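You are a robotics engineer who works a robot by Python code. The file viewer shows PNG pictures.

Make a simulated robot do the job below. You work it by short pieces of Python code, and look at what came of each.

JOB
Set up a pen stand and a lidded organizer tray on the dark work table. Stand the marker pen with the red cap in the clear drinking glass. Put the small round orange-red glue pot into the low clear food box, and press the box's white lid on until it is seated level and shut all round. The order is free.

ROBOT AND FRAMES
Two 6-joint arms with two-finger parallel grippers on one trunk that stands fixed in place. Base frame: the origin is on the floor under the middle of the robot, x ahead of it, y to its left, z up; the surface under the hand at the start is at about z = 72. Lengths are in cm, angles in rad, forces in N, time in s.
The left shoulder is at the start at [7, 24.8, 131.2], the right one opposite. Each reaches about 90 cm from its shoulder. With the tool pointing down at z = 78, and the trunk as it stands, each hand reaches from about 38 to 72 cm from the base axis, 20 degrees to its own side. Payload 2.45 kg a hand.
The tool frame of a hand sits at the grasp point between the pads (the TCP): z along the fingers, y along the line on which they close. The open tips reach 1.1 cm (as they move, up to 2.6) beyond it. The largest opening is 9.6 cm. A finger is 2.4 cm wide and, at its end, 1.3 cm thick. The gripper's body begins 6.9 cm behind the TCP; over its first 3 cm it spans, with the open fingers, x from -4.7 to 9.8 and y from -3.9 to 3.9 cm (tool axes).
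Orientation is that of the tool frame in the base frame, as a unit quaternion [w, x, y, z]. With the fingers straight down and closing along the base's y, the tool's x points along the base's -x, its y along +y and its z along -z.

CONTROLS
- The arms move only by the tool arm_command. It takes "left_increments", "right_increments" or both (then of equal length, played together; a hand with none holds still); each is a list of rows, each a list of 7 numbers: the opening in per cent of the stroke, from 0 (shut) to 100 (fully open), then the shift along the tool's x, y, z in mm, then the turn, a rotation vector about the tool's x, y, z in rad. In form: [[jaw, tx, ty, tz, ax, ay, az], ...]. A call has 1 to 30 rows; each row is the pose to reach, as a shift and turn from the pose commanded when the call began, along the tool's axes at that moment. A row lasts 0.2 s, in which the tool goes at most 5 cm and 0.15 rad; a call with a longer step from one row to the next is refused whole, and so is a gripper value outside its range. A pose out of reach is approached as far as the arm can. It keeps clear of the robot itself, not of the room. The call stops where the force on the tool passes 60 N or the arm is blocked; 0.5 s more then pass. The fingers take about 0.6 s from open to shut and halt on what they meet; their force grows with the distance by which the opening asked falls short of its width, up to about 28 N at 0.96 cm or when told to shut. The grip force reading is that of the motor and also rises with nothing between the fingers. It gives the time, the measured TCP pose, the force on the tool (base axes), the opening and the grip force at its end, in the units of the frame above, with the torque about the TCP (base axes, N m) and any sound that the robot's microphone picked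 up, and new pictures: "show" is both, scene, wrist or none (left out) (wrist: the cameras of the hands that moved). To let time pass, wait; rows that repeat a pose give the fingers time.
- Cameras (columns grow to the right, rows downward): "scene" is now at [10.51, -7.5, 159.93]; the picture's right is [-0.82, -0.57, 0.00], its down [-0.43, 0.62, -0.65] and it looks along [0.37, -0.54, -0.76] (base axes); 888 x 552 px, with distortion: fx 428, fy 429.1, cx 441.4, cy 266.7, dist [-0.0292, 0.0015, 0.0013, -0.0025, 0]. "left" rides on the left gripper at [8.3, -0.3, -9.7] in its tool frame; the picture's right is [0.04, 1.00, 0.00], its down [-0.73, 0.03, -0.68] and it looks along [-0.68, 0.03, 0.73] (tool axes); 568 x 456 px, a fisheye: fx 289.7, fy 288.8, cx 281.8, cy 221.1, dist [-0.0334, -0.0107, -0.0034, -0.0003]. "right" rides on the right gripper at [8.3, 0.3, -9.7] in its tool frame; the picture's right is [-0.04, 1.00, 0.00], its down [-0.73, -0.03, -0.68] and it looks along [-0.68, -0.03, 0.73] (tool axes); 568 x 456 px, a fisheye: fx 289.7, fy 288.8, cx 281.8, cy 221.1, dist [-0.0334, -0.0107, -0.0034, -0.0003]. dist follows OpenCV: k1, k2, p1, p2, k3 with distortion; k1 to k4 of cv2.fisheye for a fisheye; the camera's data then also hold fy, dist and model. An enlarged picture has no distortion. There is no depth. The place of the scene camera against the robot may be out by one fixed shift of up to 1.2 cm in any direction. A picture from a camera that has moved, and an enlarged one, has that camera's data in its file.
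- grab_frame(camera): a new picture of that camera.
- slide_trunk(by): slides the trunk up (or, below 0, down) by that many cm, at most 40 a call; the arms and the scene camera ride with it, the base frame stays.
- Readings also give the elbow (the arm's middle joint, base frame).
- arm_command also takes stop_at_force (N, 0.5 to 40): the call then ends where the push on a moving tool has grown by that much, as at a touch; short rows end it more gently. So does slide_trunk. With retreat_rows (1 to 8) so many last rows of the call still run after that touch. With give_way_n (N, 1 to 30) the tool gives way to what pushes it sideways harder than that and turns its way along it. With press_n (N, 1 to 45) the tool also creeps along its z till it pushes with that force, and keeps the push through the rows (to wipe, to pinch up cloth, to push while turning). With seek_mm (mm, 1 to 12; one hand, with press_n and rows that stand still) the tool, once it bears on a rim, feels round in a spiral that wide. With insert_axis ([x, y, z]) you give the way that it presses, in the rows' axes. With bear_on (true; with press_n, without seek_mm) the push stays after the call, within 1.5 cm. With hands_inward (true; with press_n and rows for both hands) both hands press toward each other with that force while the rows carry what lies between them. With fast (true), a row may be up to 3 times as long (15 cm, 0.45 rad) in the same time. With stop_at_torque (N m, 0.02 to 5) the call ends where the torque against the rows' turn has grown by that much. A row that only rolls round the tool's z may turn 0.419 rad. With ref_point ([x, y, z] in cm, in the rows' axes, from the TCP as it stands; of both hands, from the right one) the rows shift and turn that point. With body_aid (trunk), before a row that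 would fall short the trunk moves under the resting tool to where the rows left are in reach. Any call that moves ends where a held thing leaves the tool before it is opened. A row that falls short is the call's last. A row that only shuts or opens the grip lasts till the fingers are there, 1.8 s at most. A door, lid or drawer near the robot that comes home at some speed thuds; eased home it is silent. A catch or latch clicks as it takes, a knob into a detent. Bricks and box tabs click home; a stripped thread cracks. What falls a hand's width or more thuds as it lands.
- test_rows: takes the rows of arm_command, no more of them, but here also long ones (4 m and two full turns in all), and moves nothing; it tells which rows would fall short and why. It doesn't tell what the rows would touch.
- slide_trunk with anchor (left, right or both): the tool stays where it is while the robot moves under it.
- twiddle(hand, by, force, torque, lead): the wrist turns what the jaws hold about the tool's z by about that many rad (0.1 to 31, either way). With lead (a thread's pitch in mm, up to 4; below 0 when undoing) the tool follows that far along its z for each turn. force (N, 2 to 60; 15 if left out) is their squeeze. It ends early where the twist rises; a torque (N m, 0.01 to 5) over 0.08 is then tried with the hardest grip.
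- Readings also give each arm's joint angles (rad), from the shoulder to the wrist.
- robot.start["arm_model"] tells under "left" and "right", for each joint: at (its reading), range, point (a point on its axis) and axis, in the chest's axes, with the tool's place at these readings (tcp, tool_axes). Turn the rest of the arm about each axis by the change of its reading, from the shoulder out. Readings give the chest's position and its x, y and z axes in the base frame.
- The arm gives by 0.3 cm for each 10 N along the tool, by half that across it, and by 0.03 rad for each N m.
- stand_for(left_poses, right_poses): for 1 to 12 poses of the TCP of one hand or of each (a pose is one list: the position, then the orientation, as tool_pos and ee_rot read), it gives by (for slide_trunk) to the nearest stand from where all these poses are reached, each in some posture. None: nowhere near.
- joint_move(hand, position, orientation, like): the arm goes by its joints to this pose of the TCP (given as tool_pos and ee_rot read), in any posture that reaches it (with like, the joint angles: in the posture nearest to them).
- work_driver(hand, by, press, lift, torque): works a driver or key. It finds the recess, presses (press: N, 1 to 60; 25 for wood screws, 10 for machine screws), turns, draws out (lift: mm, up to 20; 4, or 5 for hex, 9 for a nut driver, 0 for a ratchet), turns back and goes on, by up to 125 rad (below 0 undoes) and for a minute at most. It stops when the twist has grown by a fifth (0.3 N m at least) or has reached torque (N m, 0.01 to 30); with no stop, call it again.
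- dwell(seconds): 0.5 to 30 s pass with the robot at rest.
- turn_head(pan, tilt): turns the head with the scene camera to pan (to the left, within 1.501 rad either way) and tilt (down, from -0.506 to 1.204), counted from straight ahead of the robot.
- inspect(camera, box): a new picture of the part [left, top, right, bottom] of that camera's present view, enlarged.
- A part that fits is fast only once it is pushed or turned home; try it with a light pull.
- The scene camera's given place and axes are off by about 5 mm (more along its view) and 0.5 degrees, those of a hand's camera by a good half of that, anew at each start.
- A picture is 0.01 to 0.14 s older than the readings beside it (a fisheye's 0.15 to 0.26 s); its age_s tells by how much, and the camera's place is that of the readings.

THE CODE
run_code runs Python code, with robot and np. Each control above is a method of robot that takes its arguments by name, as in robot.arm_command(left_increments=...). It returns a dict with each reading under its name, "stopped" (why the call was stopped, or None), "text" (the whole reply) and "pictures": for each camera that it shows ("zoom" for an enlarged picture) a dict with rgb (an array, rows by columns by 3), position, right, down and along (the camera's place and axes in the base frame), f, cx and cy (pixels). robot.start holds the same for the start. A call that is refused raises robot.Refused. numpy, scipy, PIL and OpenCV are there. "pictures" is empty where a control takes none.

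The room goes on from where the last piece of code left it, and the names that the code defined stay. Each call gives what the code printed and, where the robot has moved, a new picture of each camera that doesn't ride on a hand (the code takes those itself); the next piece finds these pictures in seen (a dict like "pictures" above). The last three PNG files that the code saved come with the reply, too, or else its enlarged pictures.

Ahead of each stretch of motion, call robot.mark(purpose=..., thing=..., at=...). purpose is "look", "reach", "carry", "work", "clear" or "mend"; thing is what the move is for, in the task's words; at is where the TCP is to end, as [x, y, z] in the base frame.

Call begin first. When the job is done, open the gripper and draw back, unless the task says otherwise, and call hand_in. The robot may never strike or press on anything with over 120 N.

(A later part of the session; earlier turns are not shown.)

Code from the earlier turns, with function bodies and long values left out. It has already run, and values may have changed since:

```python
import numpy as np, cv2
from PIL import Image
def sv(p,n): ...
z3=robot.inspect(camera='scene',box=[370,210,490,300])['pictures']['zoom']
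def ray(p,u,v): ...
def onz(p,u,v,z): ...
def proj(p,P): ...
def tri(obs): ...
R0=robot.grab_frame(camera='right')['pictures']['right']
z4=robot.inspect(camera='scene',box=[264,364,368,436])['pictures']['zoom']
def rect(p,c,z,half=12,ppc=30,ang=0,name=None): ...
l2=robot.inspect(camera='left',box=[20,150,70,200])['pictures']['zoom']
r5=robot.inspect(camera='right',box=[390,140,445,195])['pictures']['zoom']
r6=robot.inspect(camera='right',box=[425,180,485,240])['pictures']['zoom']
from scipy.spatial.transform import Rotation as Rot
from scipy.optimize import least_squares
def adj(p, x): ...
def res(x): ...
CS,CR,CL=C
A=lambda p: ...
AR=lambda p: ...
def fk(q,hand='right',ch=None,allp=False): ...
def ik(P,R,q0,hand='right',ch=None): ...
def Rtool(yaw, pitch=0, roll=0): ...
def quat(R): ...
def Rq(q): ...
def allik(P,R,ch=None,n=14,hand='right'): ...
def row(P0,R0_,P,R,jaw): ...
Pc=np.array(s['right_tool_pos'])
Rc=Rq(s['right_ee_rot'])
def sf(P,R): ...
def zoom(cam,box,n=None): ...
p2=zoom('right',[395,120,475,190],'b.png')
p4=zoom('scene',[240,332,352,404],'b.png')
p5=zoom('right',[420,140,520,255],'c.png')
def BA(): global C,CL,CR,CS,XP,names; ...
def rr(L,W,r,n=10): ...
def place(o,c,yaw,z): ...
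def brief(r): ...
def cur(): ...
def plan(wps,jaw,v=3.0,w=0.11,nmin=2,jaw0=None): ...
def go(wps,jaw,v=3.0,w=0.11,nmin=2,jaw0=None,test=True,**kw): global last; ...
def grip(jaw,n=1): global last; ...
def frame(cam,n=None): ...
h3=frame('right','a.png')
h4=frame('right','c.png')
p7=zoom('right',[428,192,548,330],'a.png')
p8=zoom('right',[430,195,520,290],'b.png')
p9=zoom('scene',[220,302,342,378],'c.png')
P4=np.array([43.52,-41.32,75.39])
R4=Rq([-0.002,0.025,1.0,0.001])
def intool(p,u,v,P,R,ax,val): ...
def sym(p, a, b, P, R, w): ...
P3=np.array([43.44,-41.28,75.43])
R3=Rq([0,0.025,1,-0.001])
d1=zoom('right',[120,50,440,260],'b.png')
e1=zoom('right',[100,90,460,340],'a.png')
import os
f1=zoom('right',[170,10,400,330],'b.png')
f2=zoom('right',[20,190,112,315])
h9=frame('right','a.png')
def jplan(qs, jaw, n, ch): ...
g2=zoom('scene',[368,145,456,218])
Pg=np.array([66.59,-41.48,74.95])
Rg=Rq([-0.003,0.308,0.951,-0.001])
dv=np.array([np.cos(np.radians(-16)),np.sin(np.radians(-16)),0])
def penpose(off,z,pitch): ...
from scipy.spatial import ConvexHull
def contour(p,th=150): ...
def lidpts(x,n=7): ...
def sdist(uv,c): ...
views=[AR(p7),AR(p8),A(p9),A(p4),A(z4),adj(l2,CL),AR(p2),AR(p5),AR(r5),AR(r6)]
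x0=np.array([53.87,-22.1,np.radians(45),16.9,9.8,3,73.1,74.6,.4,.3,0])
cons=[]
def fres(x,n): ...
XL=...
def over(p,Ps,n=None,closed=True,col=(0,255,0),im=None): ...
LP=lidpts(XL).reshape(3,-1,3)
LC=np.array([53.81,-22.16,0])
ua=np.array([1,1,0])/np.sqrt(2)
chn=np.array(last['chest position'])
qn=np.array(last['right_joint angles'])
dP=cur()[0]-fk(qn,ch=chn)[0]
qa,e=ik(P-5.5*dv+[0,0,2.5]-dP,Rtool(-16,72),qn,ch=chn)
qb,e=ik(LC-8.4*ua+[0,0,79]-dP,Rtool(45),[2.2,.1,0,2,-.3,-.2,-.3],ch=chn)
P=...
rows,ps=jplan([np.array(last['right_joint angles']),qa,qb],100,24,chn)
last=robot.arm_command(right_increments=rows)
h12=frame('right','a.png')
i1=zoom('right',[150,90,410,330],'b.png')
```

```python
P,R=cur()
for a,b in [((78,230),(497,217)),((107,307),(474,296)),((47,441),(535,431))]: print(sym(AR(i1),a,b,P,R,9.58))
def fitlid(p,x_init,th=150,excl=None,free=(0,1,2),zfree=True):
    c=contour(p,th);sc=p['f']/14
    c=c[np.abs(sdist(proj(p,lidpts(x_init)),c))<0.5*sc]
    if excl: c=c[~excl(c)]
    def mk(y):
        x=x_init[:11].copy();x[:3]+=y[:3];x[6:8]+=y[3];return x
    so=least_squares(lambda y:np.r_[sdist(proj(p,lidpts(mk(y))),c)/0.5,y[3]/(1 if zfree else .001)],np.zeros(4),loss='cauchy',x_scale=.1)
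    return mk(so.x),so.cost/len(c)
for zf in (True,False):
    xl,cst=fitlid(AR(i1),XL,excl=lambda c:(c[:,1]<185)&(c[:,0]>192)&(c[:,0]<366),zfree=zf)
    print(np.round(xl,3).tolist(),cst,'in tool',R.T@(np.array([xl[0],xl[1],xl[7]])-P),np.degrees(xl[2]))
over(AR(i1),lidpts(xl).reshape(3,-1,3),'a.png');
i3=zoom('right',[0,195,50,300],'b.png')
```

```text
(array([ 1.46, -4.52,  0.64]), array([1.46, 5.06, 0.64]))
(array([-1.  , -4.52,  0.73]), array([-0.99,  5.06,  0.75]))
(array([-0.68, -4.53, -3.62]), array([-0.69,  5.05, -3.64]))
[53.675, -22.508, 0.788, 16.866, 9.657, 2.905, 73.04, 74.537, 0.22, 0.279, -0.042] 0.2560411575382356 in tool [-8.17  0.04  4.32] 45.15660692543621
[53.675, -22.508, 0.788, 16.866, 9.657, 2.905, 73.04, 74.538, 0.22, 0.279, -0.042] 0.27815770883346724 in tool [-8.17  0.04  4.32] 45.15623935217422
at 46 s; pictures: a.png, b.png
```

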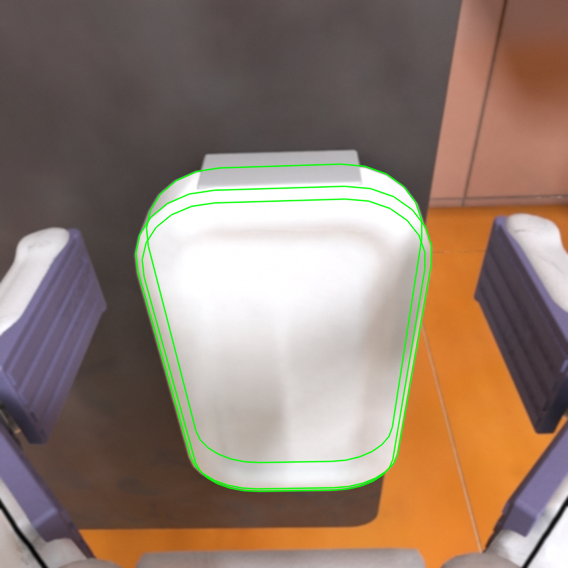

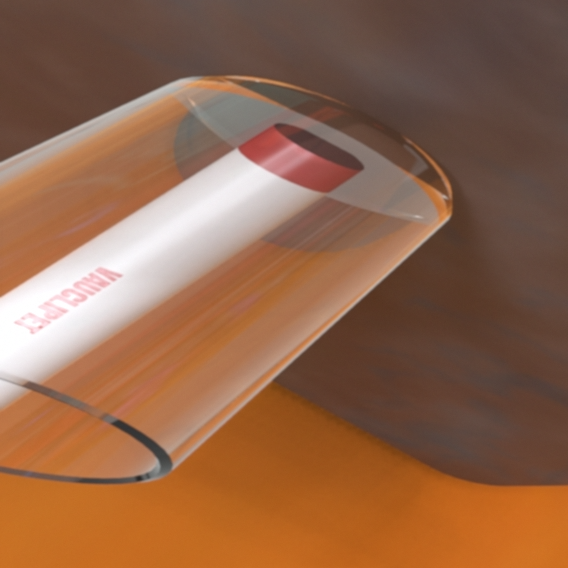

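```python
def campose(p,P,R):
    B=np.stack([p['right'],p['down'],p['along']],1);return R.T@(p['position']-P),R.T@B
for p,(P_,R_) in [(h12,cur()),(i1,cur()),(h4,(P4,R4)),(h3,(P3,R3)),(h9,(Pg,Rg)),(R0,(Pc,Rc))]:
    t,B=campose(p,P_,R_);print(t,np.round(Rot.from_matrix(B).as_rotvec(),4).tolist())
P,R=cur();T=P-0.2*R[:,1];T[2]=73.75
go([(T,Rtool(45))],100,v=1.0,stop_at_force=4)
h13=frame('right','a.png');j1=zoom('right',[140,130,420,340],'b.png');j2=zoom('scene',[215,290,375,395],'c.png')
```

```text
[ 8.22  0.5  -9.76] [-0.5739, -0.5986, 1.5276]
[ 8.22  0.5  -9.76] [-0.5739, -0.5986, 1.5276]
[ 8.36  0.3  -9.51] [-0.5773, -0.6014, 1.5286]
[ 8.34  0.12 -9.76] [-0.5747, -0.5986, 1.5297]
[ 8.35  0.07 -9.64] [-0.578, -0.6004, 1.5287]
[ 8.21  0.45 -9.95] [-0.5748, -0.5986, 1.5286]
t 48.4 stopped: None pos [48.19, -28.38, 73.66] rot [-0.001, -0.383, 0.924, -0.004] F [0.1, 0.2, 0.2] T [0.01, -0.01, -0.02] gap 9.56 grip 0.0 q [2.152, 0.12, 0.0, 2.002, -0.485, -0.159, -0.407] chest [0.52, -0.05, 106.89]
  > right joints allow a turn about the tool's z of: [3.491, -2.618]
at 48 s; pictures: scene, a.png, b.png, c.png
```

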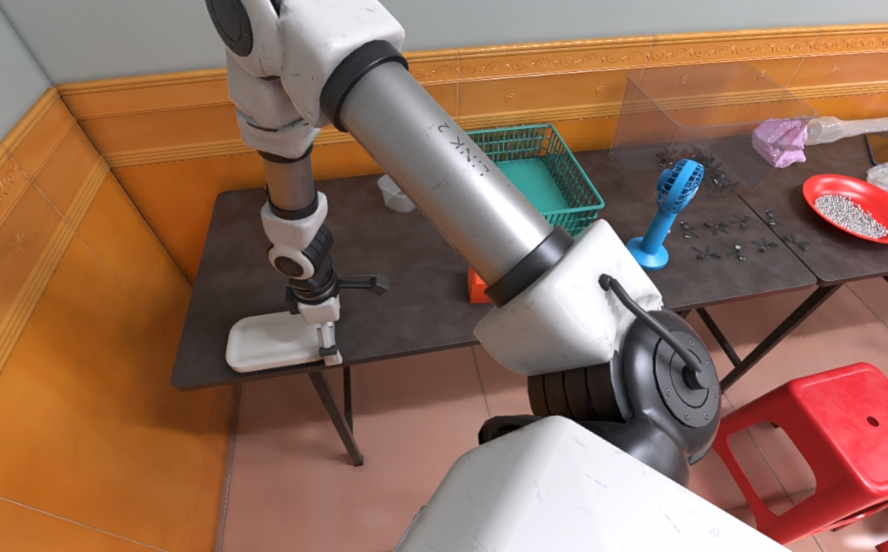

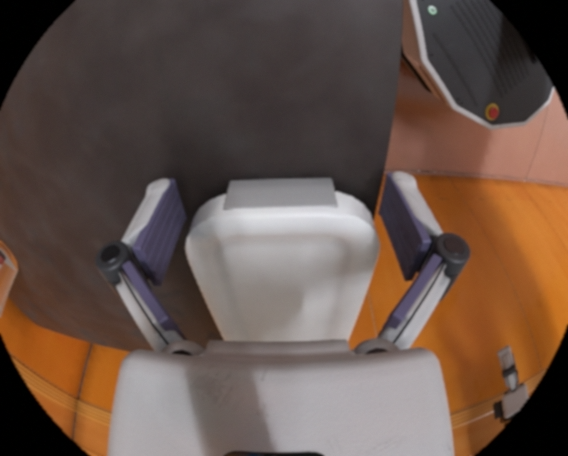

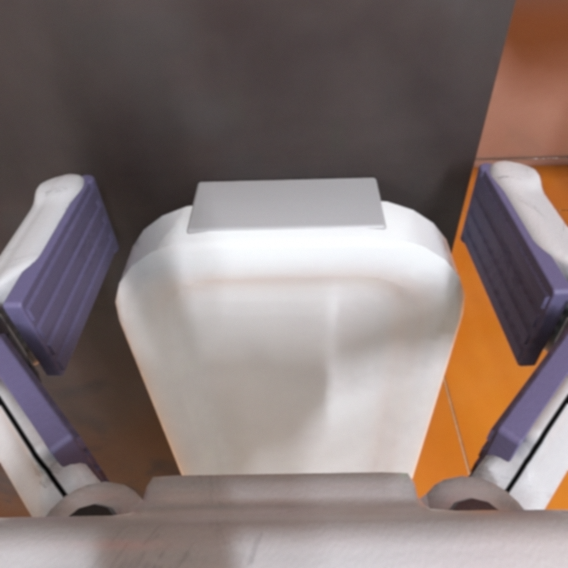

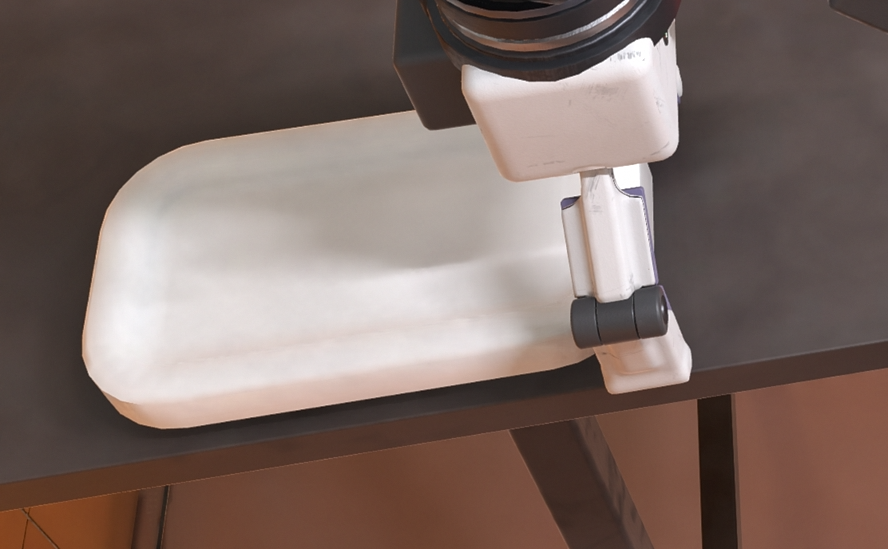

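```python
_t,_B=campose(AR(i1),np.array([47.92,-28.28,78.9]),Rq([-0.001,-0.383,0.924,-0.004]))
_t=_t+[-0.15,-0.27,0.1]
Fm=np.diag([-1.,1,-1])   # hand frame: X ahead (-tool x), Y = tool y, Z up
def HC(p):
    q=dict(p);q['position']=Fm@_t;q['right'],q['down'],q['along']=(Fm@_B).T;return q
for a,b in [((93,176),(481,165)),((118,248),(461,237)),((61,373),(521,363))]: print(sym(HC(j1),a,b,np.zeros(3),np.eye(3),9.58))
xi=XL[:11].copy();xi[:3]=[8.2,0.2,0];xi[6:8]+=-73.7
xl,cst=fitlid(HC(j1),xi,excl=lambda c:(c[:,1]<232)&(c[:,0]>183)&(c[:,0]<390)|(c[:,1]>468))
print(np.round(xl,3).tolist(),cst,np.degrees(xl[2]))
over(HC(j1),lidpts(xl).reshape(3,-1,3),'a.png');
for a,b in [((198,182),(376,178)),((188,232),(385,228))]: print('tab',sym(HC(j1),a,b,np.zeros(3),np.eye(3),4.93))
```

```text
(array([-1.28, -4.79, -0.79]), array([-1.27,  4.79, -0.78]))
(array([ 1.11, -4.81, -0.78]), array([ 1.08,  4.77, -0.81]))
(array([ 0.72, -4.79,  3.61]), array([0.72, 4.79, 3.61]))
[8.315, 0.006, 0.003, 16.866, 9.657, 2.905, -1.076, 0.421, 0.22, 0.279, -0.042] 0.8322940985657534 0.1973950120454699
tab (array([-0.28, -2.47, -1.89]), array([-0.25,  2.46, -1.86]))
tab (array([-0.1 , -2.5 ,  0.06]), array([-0.07,  2.43,  0.09]))
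at 48 s; pictures: a.png
```

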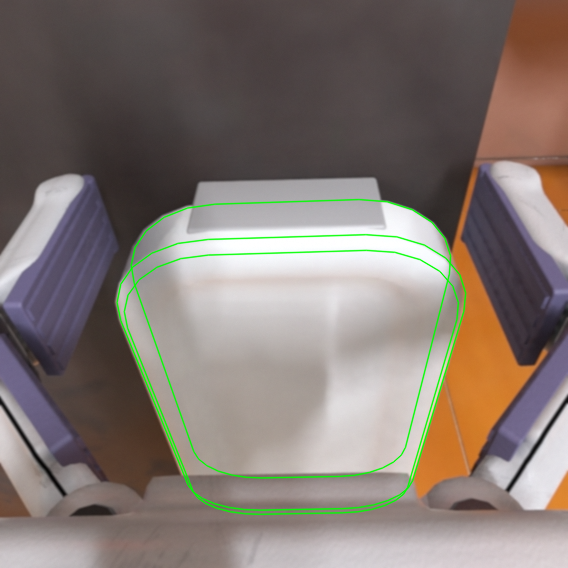

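```python
def rel(d,jaw,n,rot=(0,0,0),**kw):
    # d in cm, hand frame (X ahead, Y, Z up); rot: rotation vector in the hand frame
    global last
    t=10*(Fm@np.array(d,float));a=Fm@np.array(rot,float)
    u=np.arange(1,n+1)/n;u=0.5*u+0.5*(1-np.cos(np.pi*u))/2
    last=robot.arm_command(right_increments=[[float(jaw)]+list(map(float,t*k))+list(map(float,a*k)) for k in u],**kw);brief(last)
rel([1.9,0,-0.35],100,7,stop_at_force=4)
k1=zoom('right',[140,110,420,340],'a.png');k2=zoom('scene',[215,290,375,395],'b.png')
```

```text
t 50.2 stopped: None pos [49.53, -26.92, 73.49] rot [-0.001, -0.383, 0.924, -0.004] F [0.6, -0.1, 0.5] T [-0.01, 0.01, 0.03] gap 9.56 grip 0.0 q [2.133, 0.066, 0.0, 1.951, -0.25, -0.18, -0.599] chest [0.51, -0.04, 106.89]
  > right joints allow a turn about the tool's z of: [3.665, -2.269]
at 50 s; pictures: scene, a.png, b.png
```

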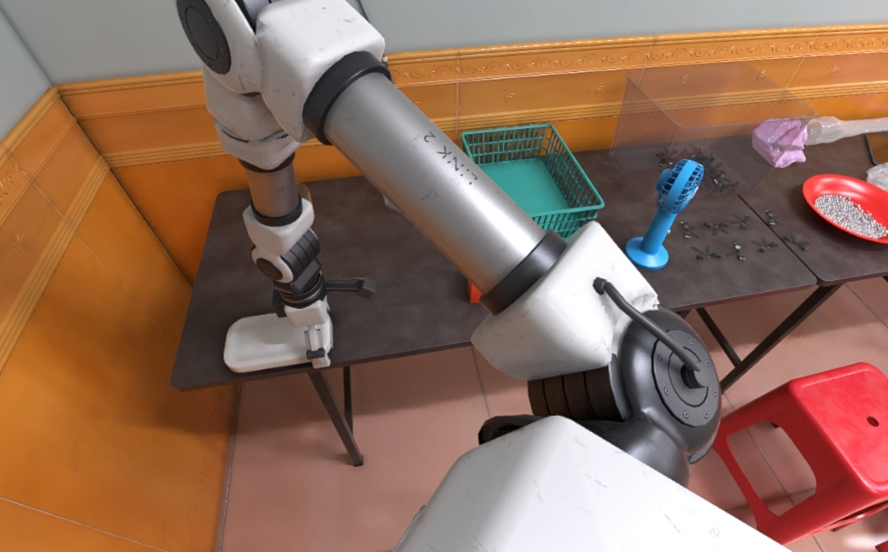

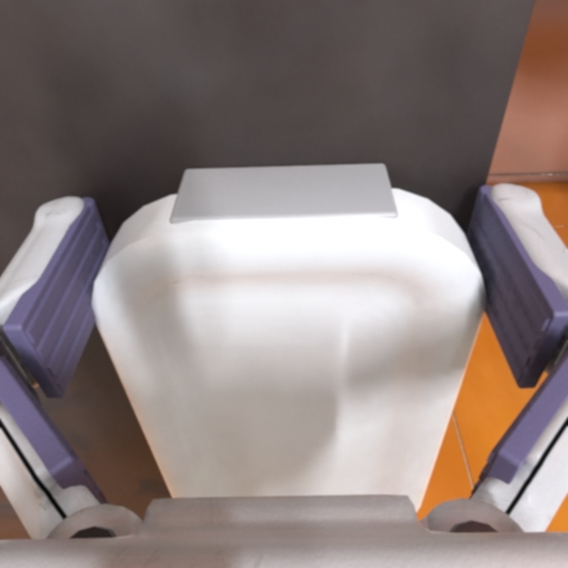

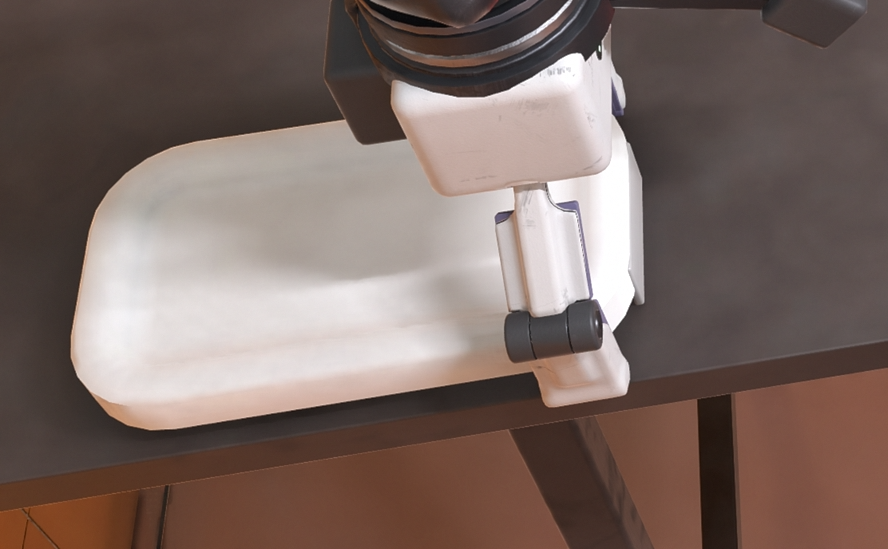

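```python
grip(87)
k3=zoom('right',[140,110,420,340],'a.png');k4=zoom('scene',[215,290,375,395],'b.png')
```

```text
t 50.9 stopped: None pos [49.45, -26.7, 73.57] rot [-0.002, -0.382, 0.924, -0.002] F [-4.0, 5.5, 4.4] T [0.0, -0.03, -0.05] gap 8.48 grip 4.6 q [2.135, 0.068, 0.0, 1.951, -0.216, -0.185, -0.63] chest [0.38, 0.08, 107.02]
  > right joints allow a turn about the tool's z of: [3.665, -2.269]
at 51 s; pictures: scene, a.png, b.png
```

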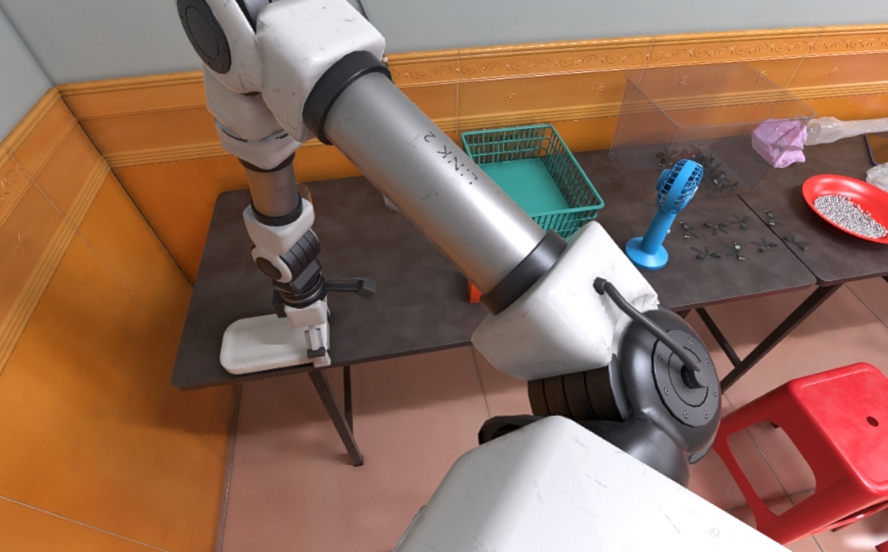

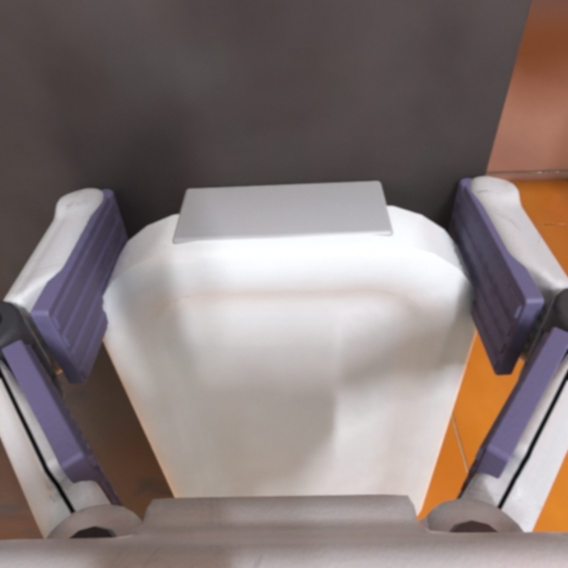

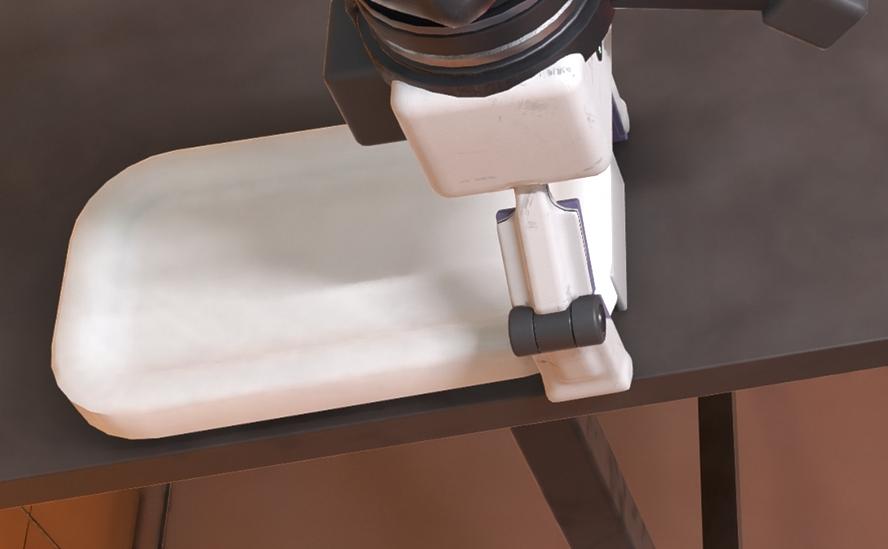

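```python
for p,prs in [(k1,[((185,169),(385,164)),((170,222),(397,215))]),(k3,[((187,188),(380,181)),((173,242),(392,234))])]:
    for a,b in prs: print('tab',sym(HC(p),a,b,np.zeros(3),np.eye(3),4.93))
k5=zoom('scene',[305,320,350,372],'a.png')
k6=zoom('right',[170,160,270,260],'b.png')
k7=zoom('right',[300,160,400,260],'c.png')
```

```text
tab (array([-1.78, -2.47, -1.21]), array([-1.75,  2.46, -1.19]))
tab (array([-1.67, -2.5 ,  0.85]), array([-1.68,  2.43,  0.85]))
tab (array([-1.19, -2.53, -1.27]), array([-1.21,  2.4 , -1.29]))
tab (array([-1.1 , -2.55,  0.84]), array([-1.14,  2.38,  0.81]))
at 51 s; pictures: a.png, b.png, c.png
```

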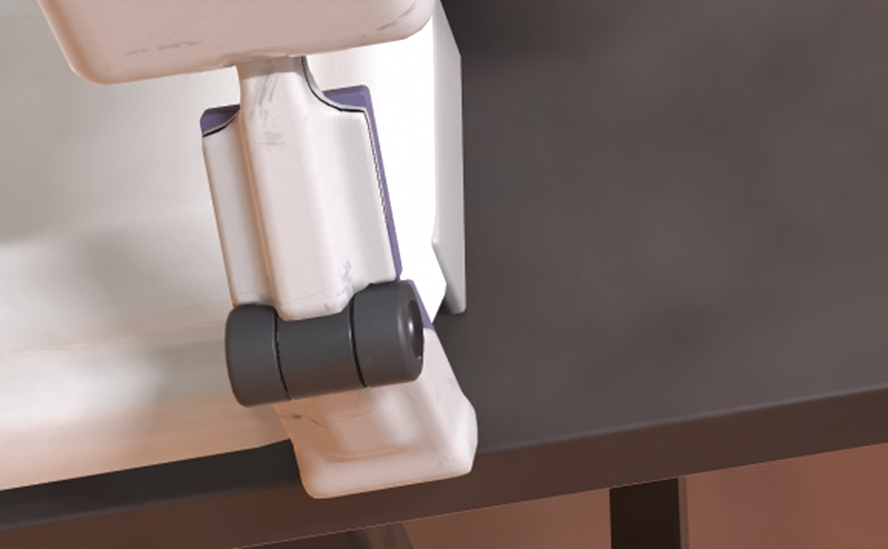

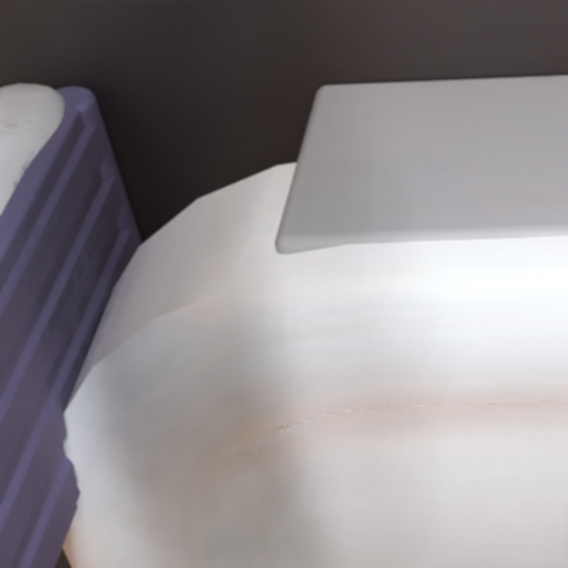

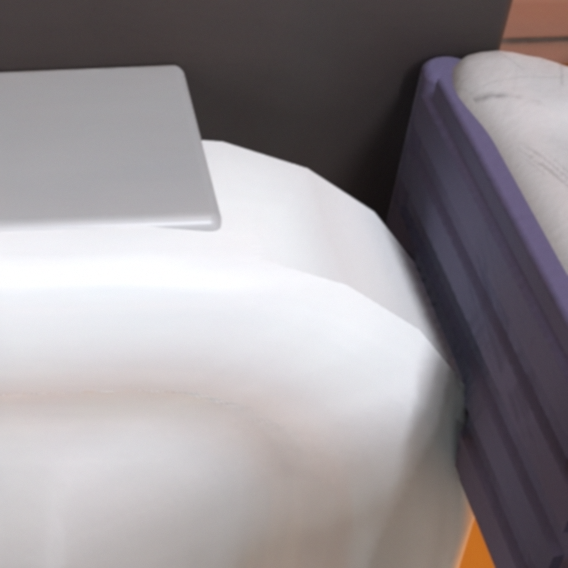

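```python
P,R=cur()
robot.mark(purpose='mend',thing='white lid',at=list(map(float,P-1.75*ua+[0,0,1.2])))
rel([-1.75,0.0,1.3],87,4)
m1=zoom('right',[140,110,420,340],'a.png')
last=robot.arm_command(right_increments=[[float(j),0,0,0,0,0,0] for j in (80,73,66,61,57)]);brief(last)
m2=zoom('right',[170,130,390,320],'b.png');m3=zoom('scene',[215,290,375,395],'c.png')
```

```text
t 51.7 stopped: stopped in row 3 (right hand): the held thing left the tool; the commanded pose is now the measured one pos [48.72, -27.72, 74.29] rot [0.0, -0.383, 0.924, -0.002] F [0.0, -0.4, -0.5] T [-0.01, -0.01, 0.02] gap 8.32 grip 0.0 q [2.161, 0.101, 0.0, 1.986, -0.346, -0.18, -0.531] chest [0.39, 0.03, 106.94]
  > right joints allow a turn about the tool's z of: [3.491, -2.443]
  > stopped in row 3 (right hand): the held thing left the tool; the commanded pose is now the measured one
t 53.3 stopped: None pos [48.64, -27.79, 74.4] rot [-0.002, -0.383, 0.924, -0.001] F [-0.5, 0.0, 2.5] T [-0.01, -0.05, -0.01] gap 5.47 grip 0.9 q [2.162, 0.101, 0.0, 1.981, -0.325, -0.187, -0.552] chest [0.37, 0.04, 106.95]
  > right joints allow a turn about the tool's z of: [3.491, -2.443]
at 53 s; pictures: scene, a.png, b.png, c.png
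```

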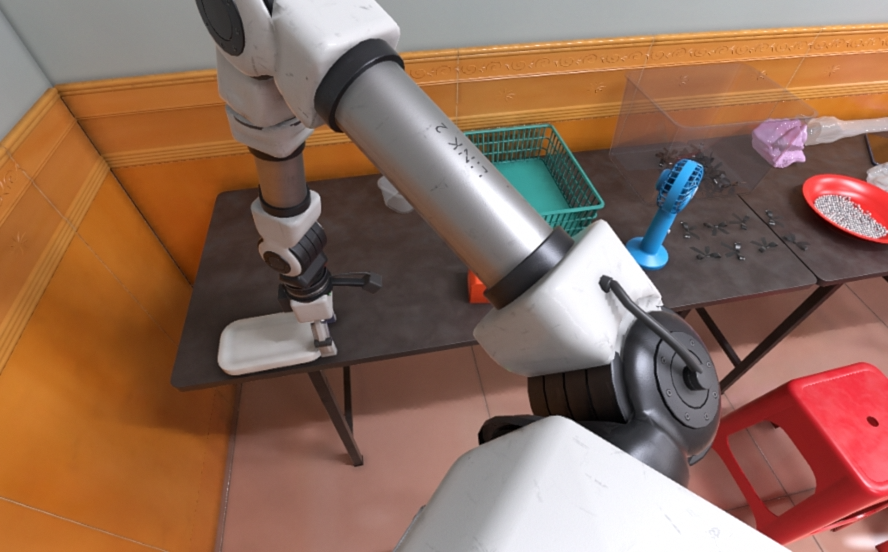

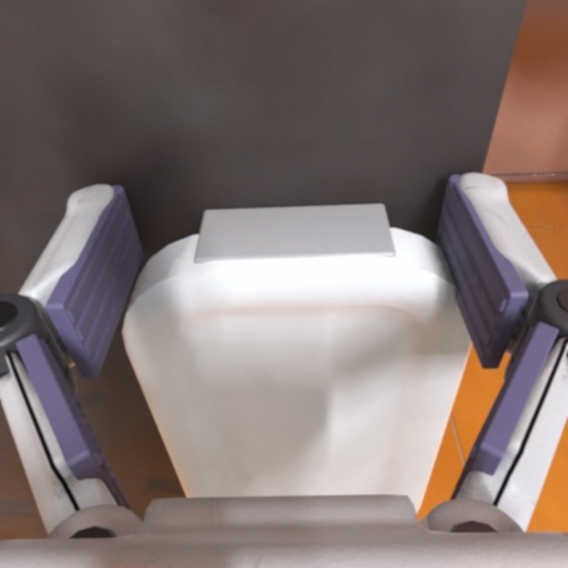

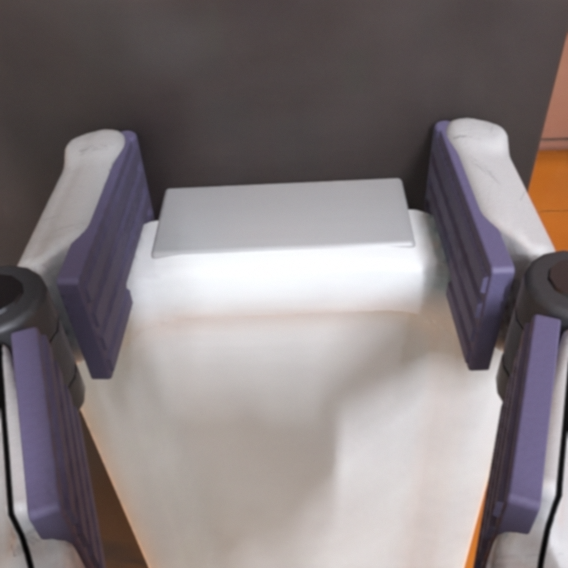

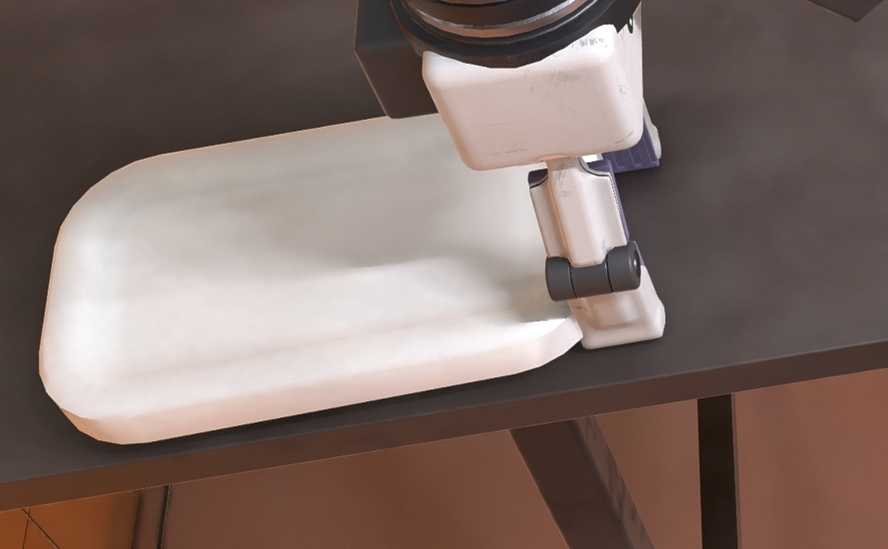

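```python
for a,b in [((166,189),(401,179)),((152,257),(414,246))]: print('tab',sym(HC(m2),a,b,np.zeros(3),np.eye(3),4.93))
last=robot.arm_command(right_increments=[[57,0.5,0,-2.5,0,0,0],[57,1,0,-4,0,0,0],[53,1,0,-4,0,0,0],[49,1,0,-4,0,0,0],[45,1,0,-4,0,0,0],[40,1,0,-4,0,0,0]]);brief(last)
m4=zoom('right',[170,130,390,320],'b.png');m5=zoom('scene',[215,290,375,395],'c.png')
```

```text
tab (array([ 0.14, -2.57, -2.06]), array([ 0.09,  2.36, -2.09]))
tab (array([ 0.24, -2.58,  0.01]), array([ 0.19,  2.35, -0.04]))
t 55.3 stopped: None pos [48.64, -27.86, 74.7] rot [0.0, -0.383, 0.924, -0.002] F [-1.4, -0.7, 2.2] T [-0.1, -0.01, 0.01] gap 5.0 grip 27.2 q [2.171, 0.103, 0.0, 1.991, -0.349, -0.185, -0.527] chest [0.39, 0.03, 106.94]
  > right joints allow a turn about the tool's z of: [3.491, -2.443]
at 55 s; pictures: scene, b.png, c.png
```

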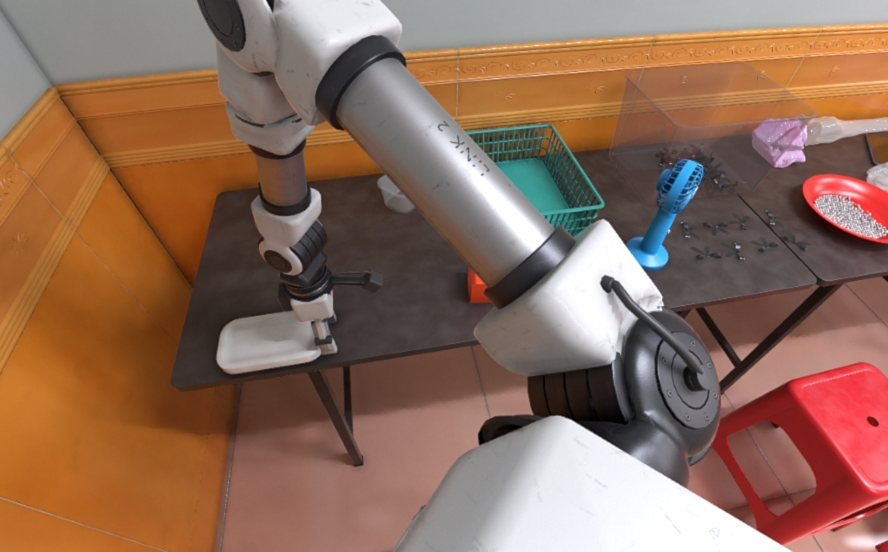

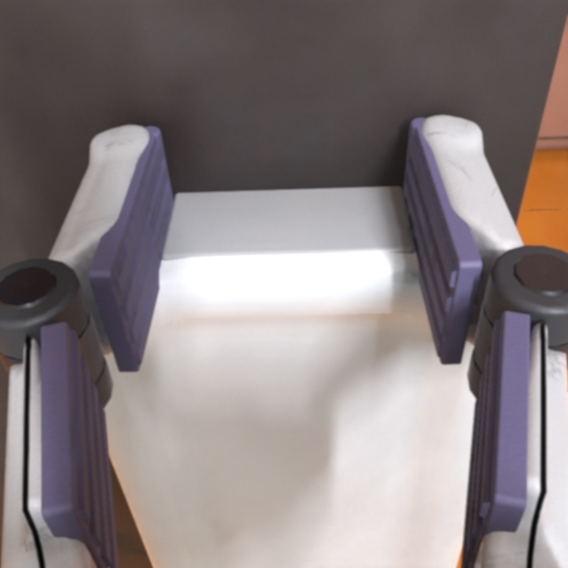

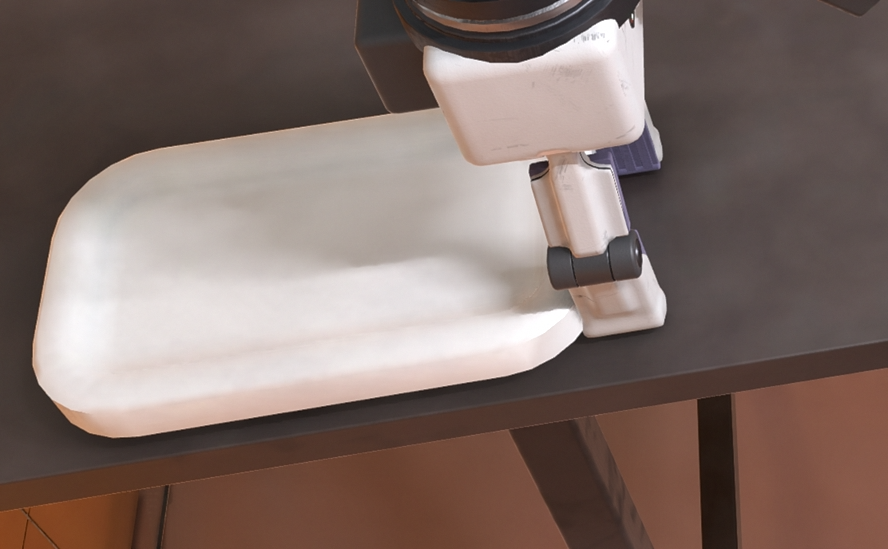

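```python
robot.mark(purpose='carry',thing='white lid',at=[59.9,-57.8,80.0])
rel([0,-0.3,2.2],40,6)
m6=zoom('right',[170,130,390,320],'a.png');m7=zoom('scene',[205,285,365,390],'b.png');m8=zoom('right',[160,160,400,350],'c.png')
```

```text
t 57.0 stopped: None pos [48.73, -28.03, 76.94] rot [-0.001, -0.384, 0.923, -0.002] F [-1.1, -0.5, -0.8] T [-0.03, -0.01, 0.0] gap 5.0 grip 27.2 q [2.231, 0.113, 0.0, 2.007, -0.326, -0.229, -0.559] chest [0.41, 0.02, 106.94]
  > right joints allow a turn about the tool's z of: [3.491, -2.443]
at 57 s; pictures: scene, a.png, b.png, c.png
```

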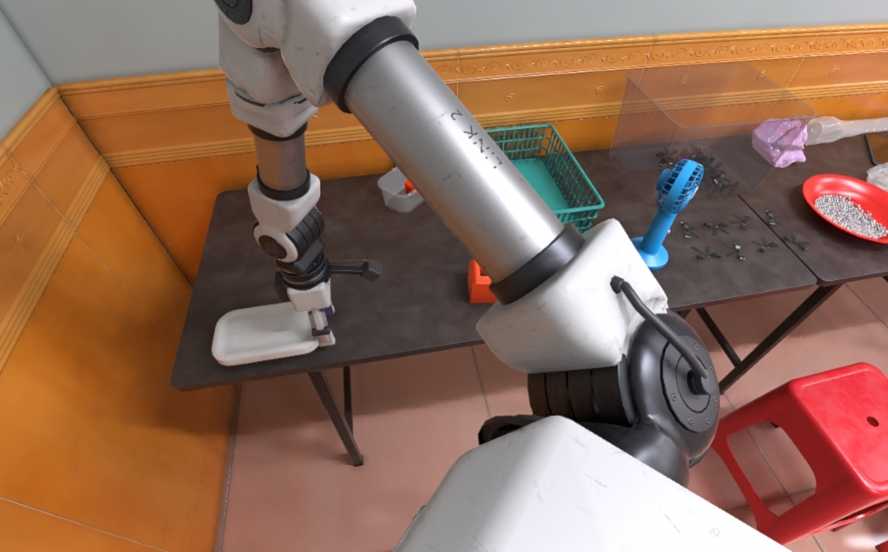

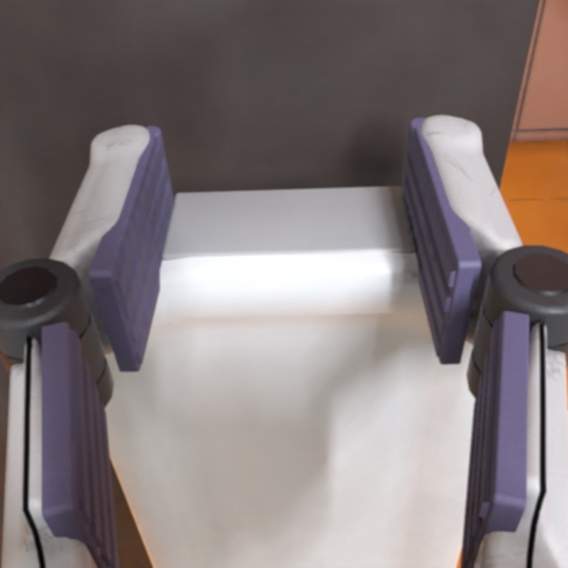

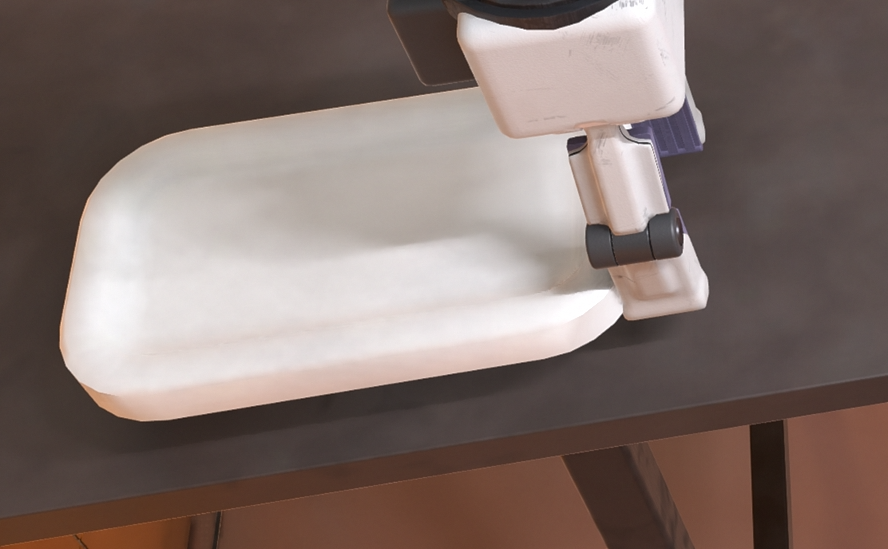

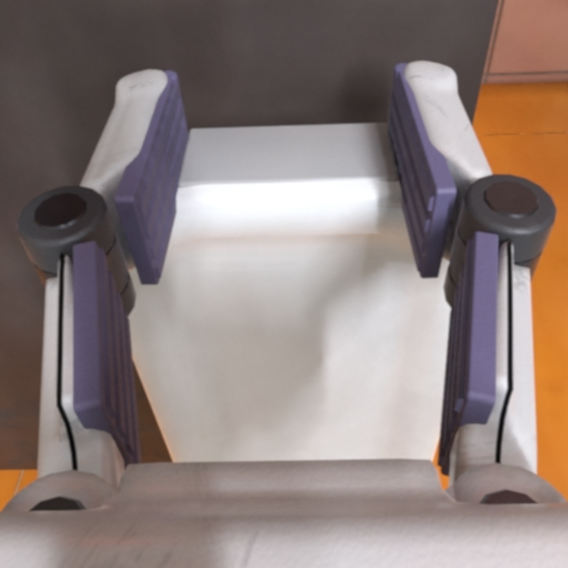

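```python
for a,b in [((174,193),(403,186)),((161,259),(416,251))]: print('tab',sym(HC(m6),a,b,np.zeros(3),np.eye(3),4.95))
for uv in [(134,360),(172,461),(443,410),(437,458)]: print('side',onz(HC(m8),*uv,0.3))
xi=XL[:11].copy();P,R=cur();xi[:2]=(P+8.9*ua)[:2];xi[6:8]+=2.25
c=contour(A(m7),150);c=c[(c[:,0]<450)|((c[:,1]>335)&(c[:,0]<600))];c=c[c[:,1]>85]
def mk(y):
    x=xi.copy();x[:3]+=y;return x
so=least_squares(lambda y:sdist(proj(A(m7),lidpts(mk(y))),c),np.zeros(3),loss='cauchy');xs=mk(so.x)
def tcp_from_cam(p):
    B=np.stack([AR(p)['right'],AR(p)['down'],AR(p)['along']],1);R=B@_B.T;return AR(p)['position']-R@_t,R
Pm,Rm=tcp_from_cam(m6)
print('scene lid',xs[:2],np.degrees(xs[2]),so.cost/len(c),'tcp',P,Pm,'in hand',Fm@Rm.T@(np.array([xs[0],xs[1],xs[7]])-Pm),'hand yaw',np.degrees(np.arctan2(-Rm[1,0],-Rm[0,0])))
print('clip',tri([(A(z3),266,180),(AR(f1),12,520),(A(g2),305,186)]))
ims=[]
for p in (AR(d1),AR(e1),A(g2),AR(f2)):
    rect(p,[59.4,-66.6],78.2,ang=np.radians(86.7),name='t.png',half=10,ppc=40);ims.append(np.array(Image.open('t.png'))[160:640])
os.remove('t.png')
Image.fromarray(np.vstack(ims[:2])).save('a.png');Image.fromarray(np.vstack(ims[2:])).save('b.png')
print(tcp_from_cam(d1)[0],tcp_from_cam(e1)[0])
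```

```text
tab (array([ 0.46, -2.49, -2.35]), array([ 0.45,  2.46, -2.36]))
tab (array([ 0.54, -2.49, -0.27]), array([ 0.52,  2.46, -0.29]))
side [ 6.55 -4.63  0.3 ]
side [13.12 -4.64  0.3 ]
side [9.78 4.61 0.3 ]
side [13.26  4.89  0.3 ]
scene lid [ 55.07 -21.39] 45.351236238477654 0.08596892990659707 tcp [ 48.73 -28.03  76.94] [ 48.55 -28.2   76.91] in hand [ 9.42  0.21 -0.01] hand yaw 44.997436884634325
clip (array([ 69.34, -71.08,  72.06]), [np.float64(0.14682962097721144), np.float64(0.18761243435487013), np.float64(0.04482794128132039)])
[ 59.06 -65.67  83.78] [ 59.15 -65.99  75.46]
at 57 s; pictures: a.png, b.png
```

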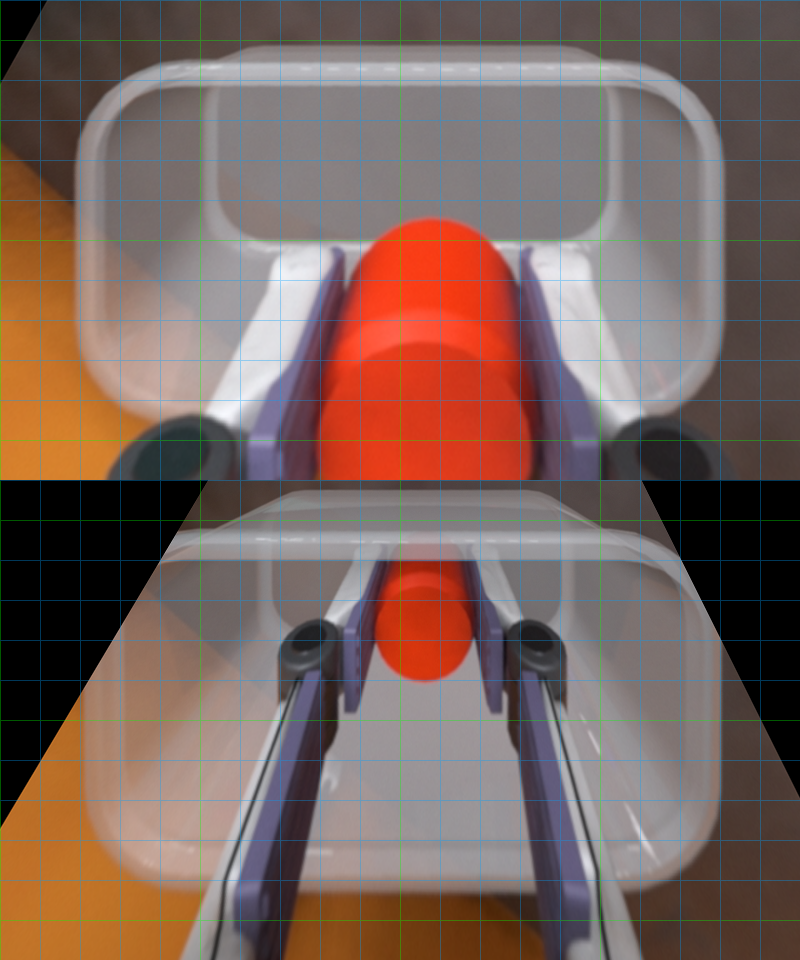

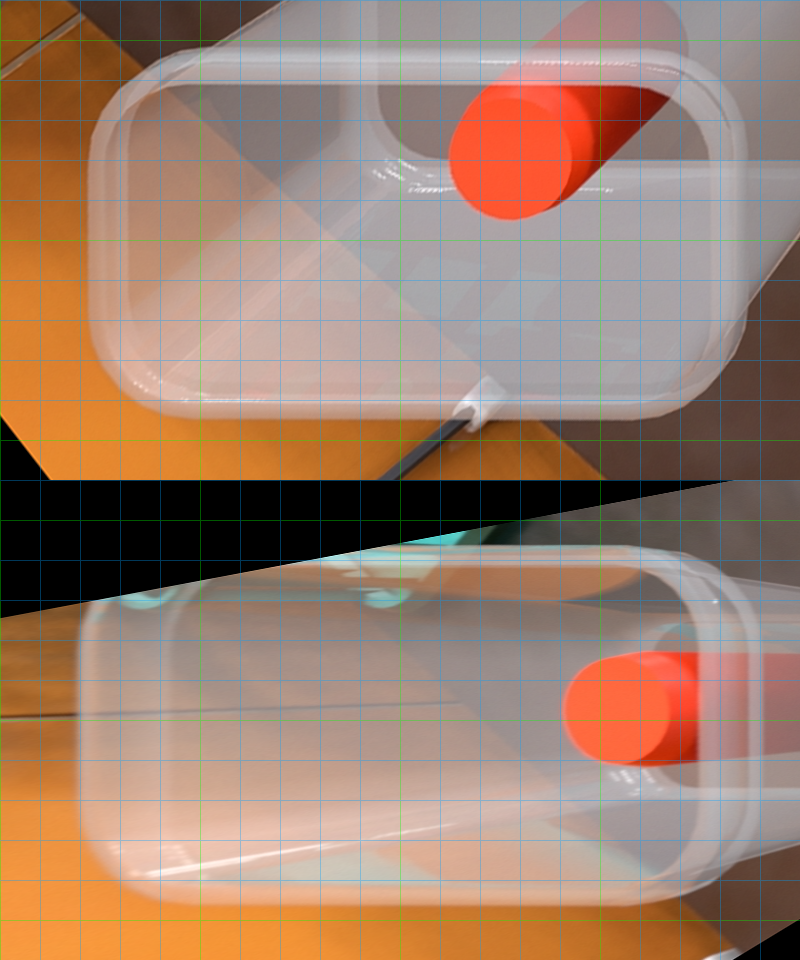

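```python
BC=np.array([59.4,-66.55,0]);ub=np.array([np.cos(np.radians(86.7)),np.sin(np.radians(86.7)),0])
H=BC+9.0*ub+[0,0,82.3]
wps=[([49.2,-30,80.5],Rtool(36)),([51,-37,82.5],Rtool(-22)),([54.8,-46.5,82.5],Rtool(-73)),(H,Rtool(-93.3))]
rows=plan(wps,40,v=1.8,w=0.1)
P0,R0_=cur();o=rr(17.4,9.7,2.9,7)+[9,0];o=np.vstack([o+(np.roll(o,1,0)-o)*k for k in (0,.25,.5,.75)]);o=np.c_[o,np.full(len(o),-2.35)]@Fm
dg=[];db=[];dw=[]
for r_ in rows:
    P=P0+R0_@np.array(r_[1:4])/10;R=R0_@Rot.from_rotvec(r_[4:]).as_matrix();W=P+o@R.T
    dg.append(np.linalg.norm(W[:,:2]-[74.6,-45.65],axis=1).min()-3.3);db.append(((W[:,0]+W[:,1]+25.3)/1.414).min());dw.append(((140-W[:,0]+W[:,1])/1.414).min())
print(len(rows),min(dg),min(db),min(dw),max((Rot.from_rotvec(a[4:]).inv()*Rot.from_rotvec(b[4:])).magnitude() for a,b in zip(rows,rows[1:])))
assert min(dg)>2.5 and min(db)>2 and min(dw)>1.2
go(wps,40,v=1.8,w=0.1)
h14=frame('right','a.png');n1=zoom('right',[170,70,390,260],'b.png');n2=zoom('scene',[350,115,470,225],'c.png')
```

```text
30 3.361661163184799 4.311747284527343 1.7256390862166537 0.12015058148091434
t 64.2 stopped: None pos [59.77, -57.62, 82.29] rot [0.001, 0.727, 0.687, 0.0] F [0.5, -0.3, -0.1] T [0.04, -0.01, -0.02] gap 5.0 grip 27.8 q [2.098, 0.644, 0.0, 1.108, -0.386, -0.929, 1.286] chest [0.41, -0.06, 106.97]
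  > right joints allow a turn about the tool's z of: [1.745, -4.189]
at 64 s; pictures: scene, a.png, b.png, c.png
```

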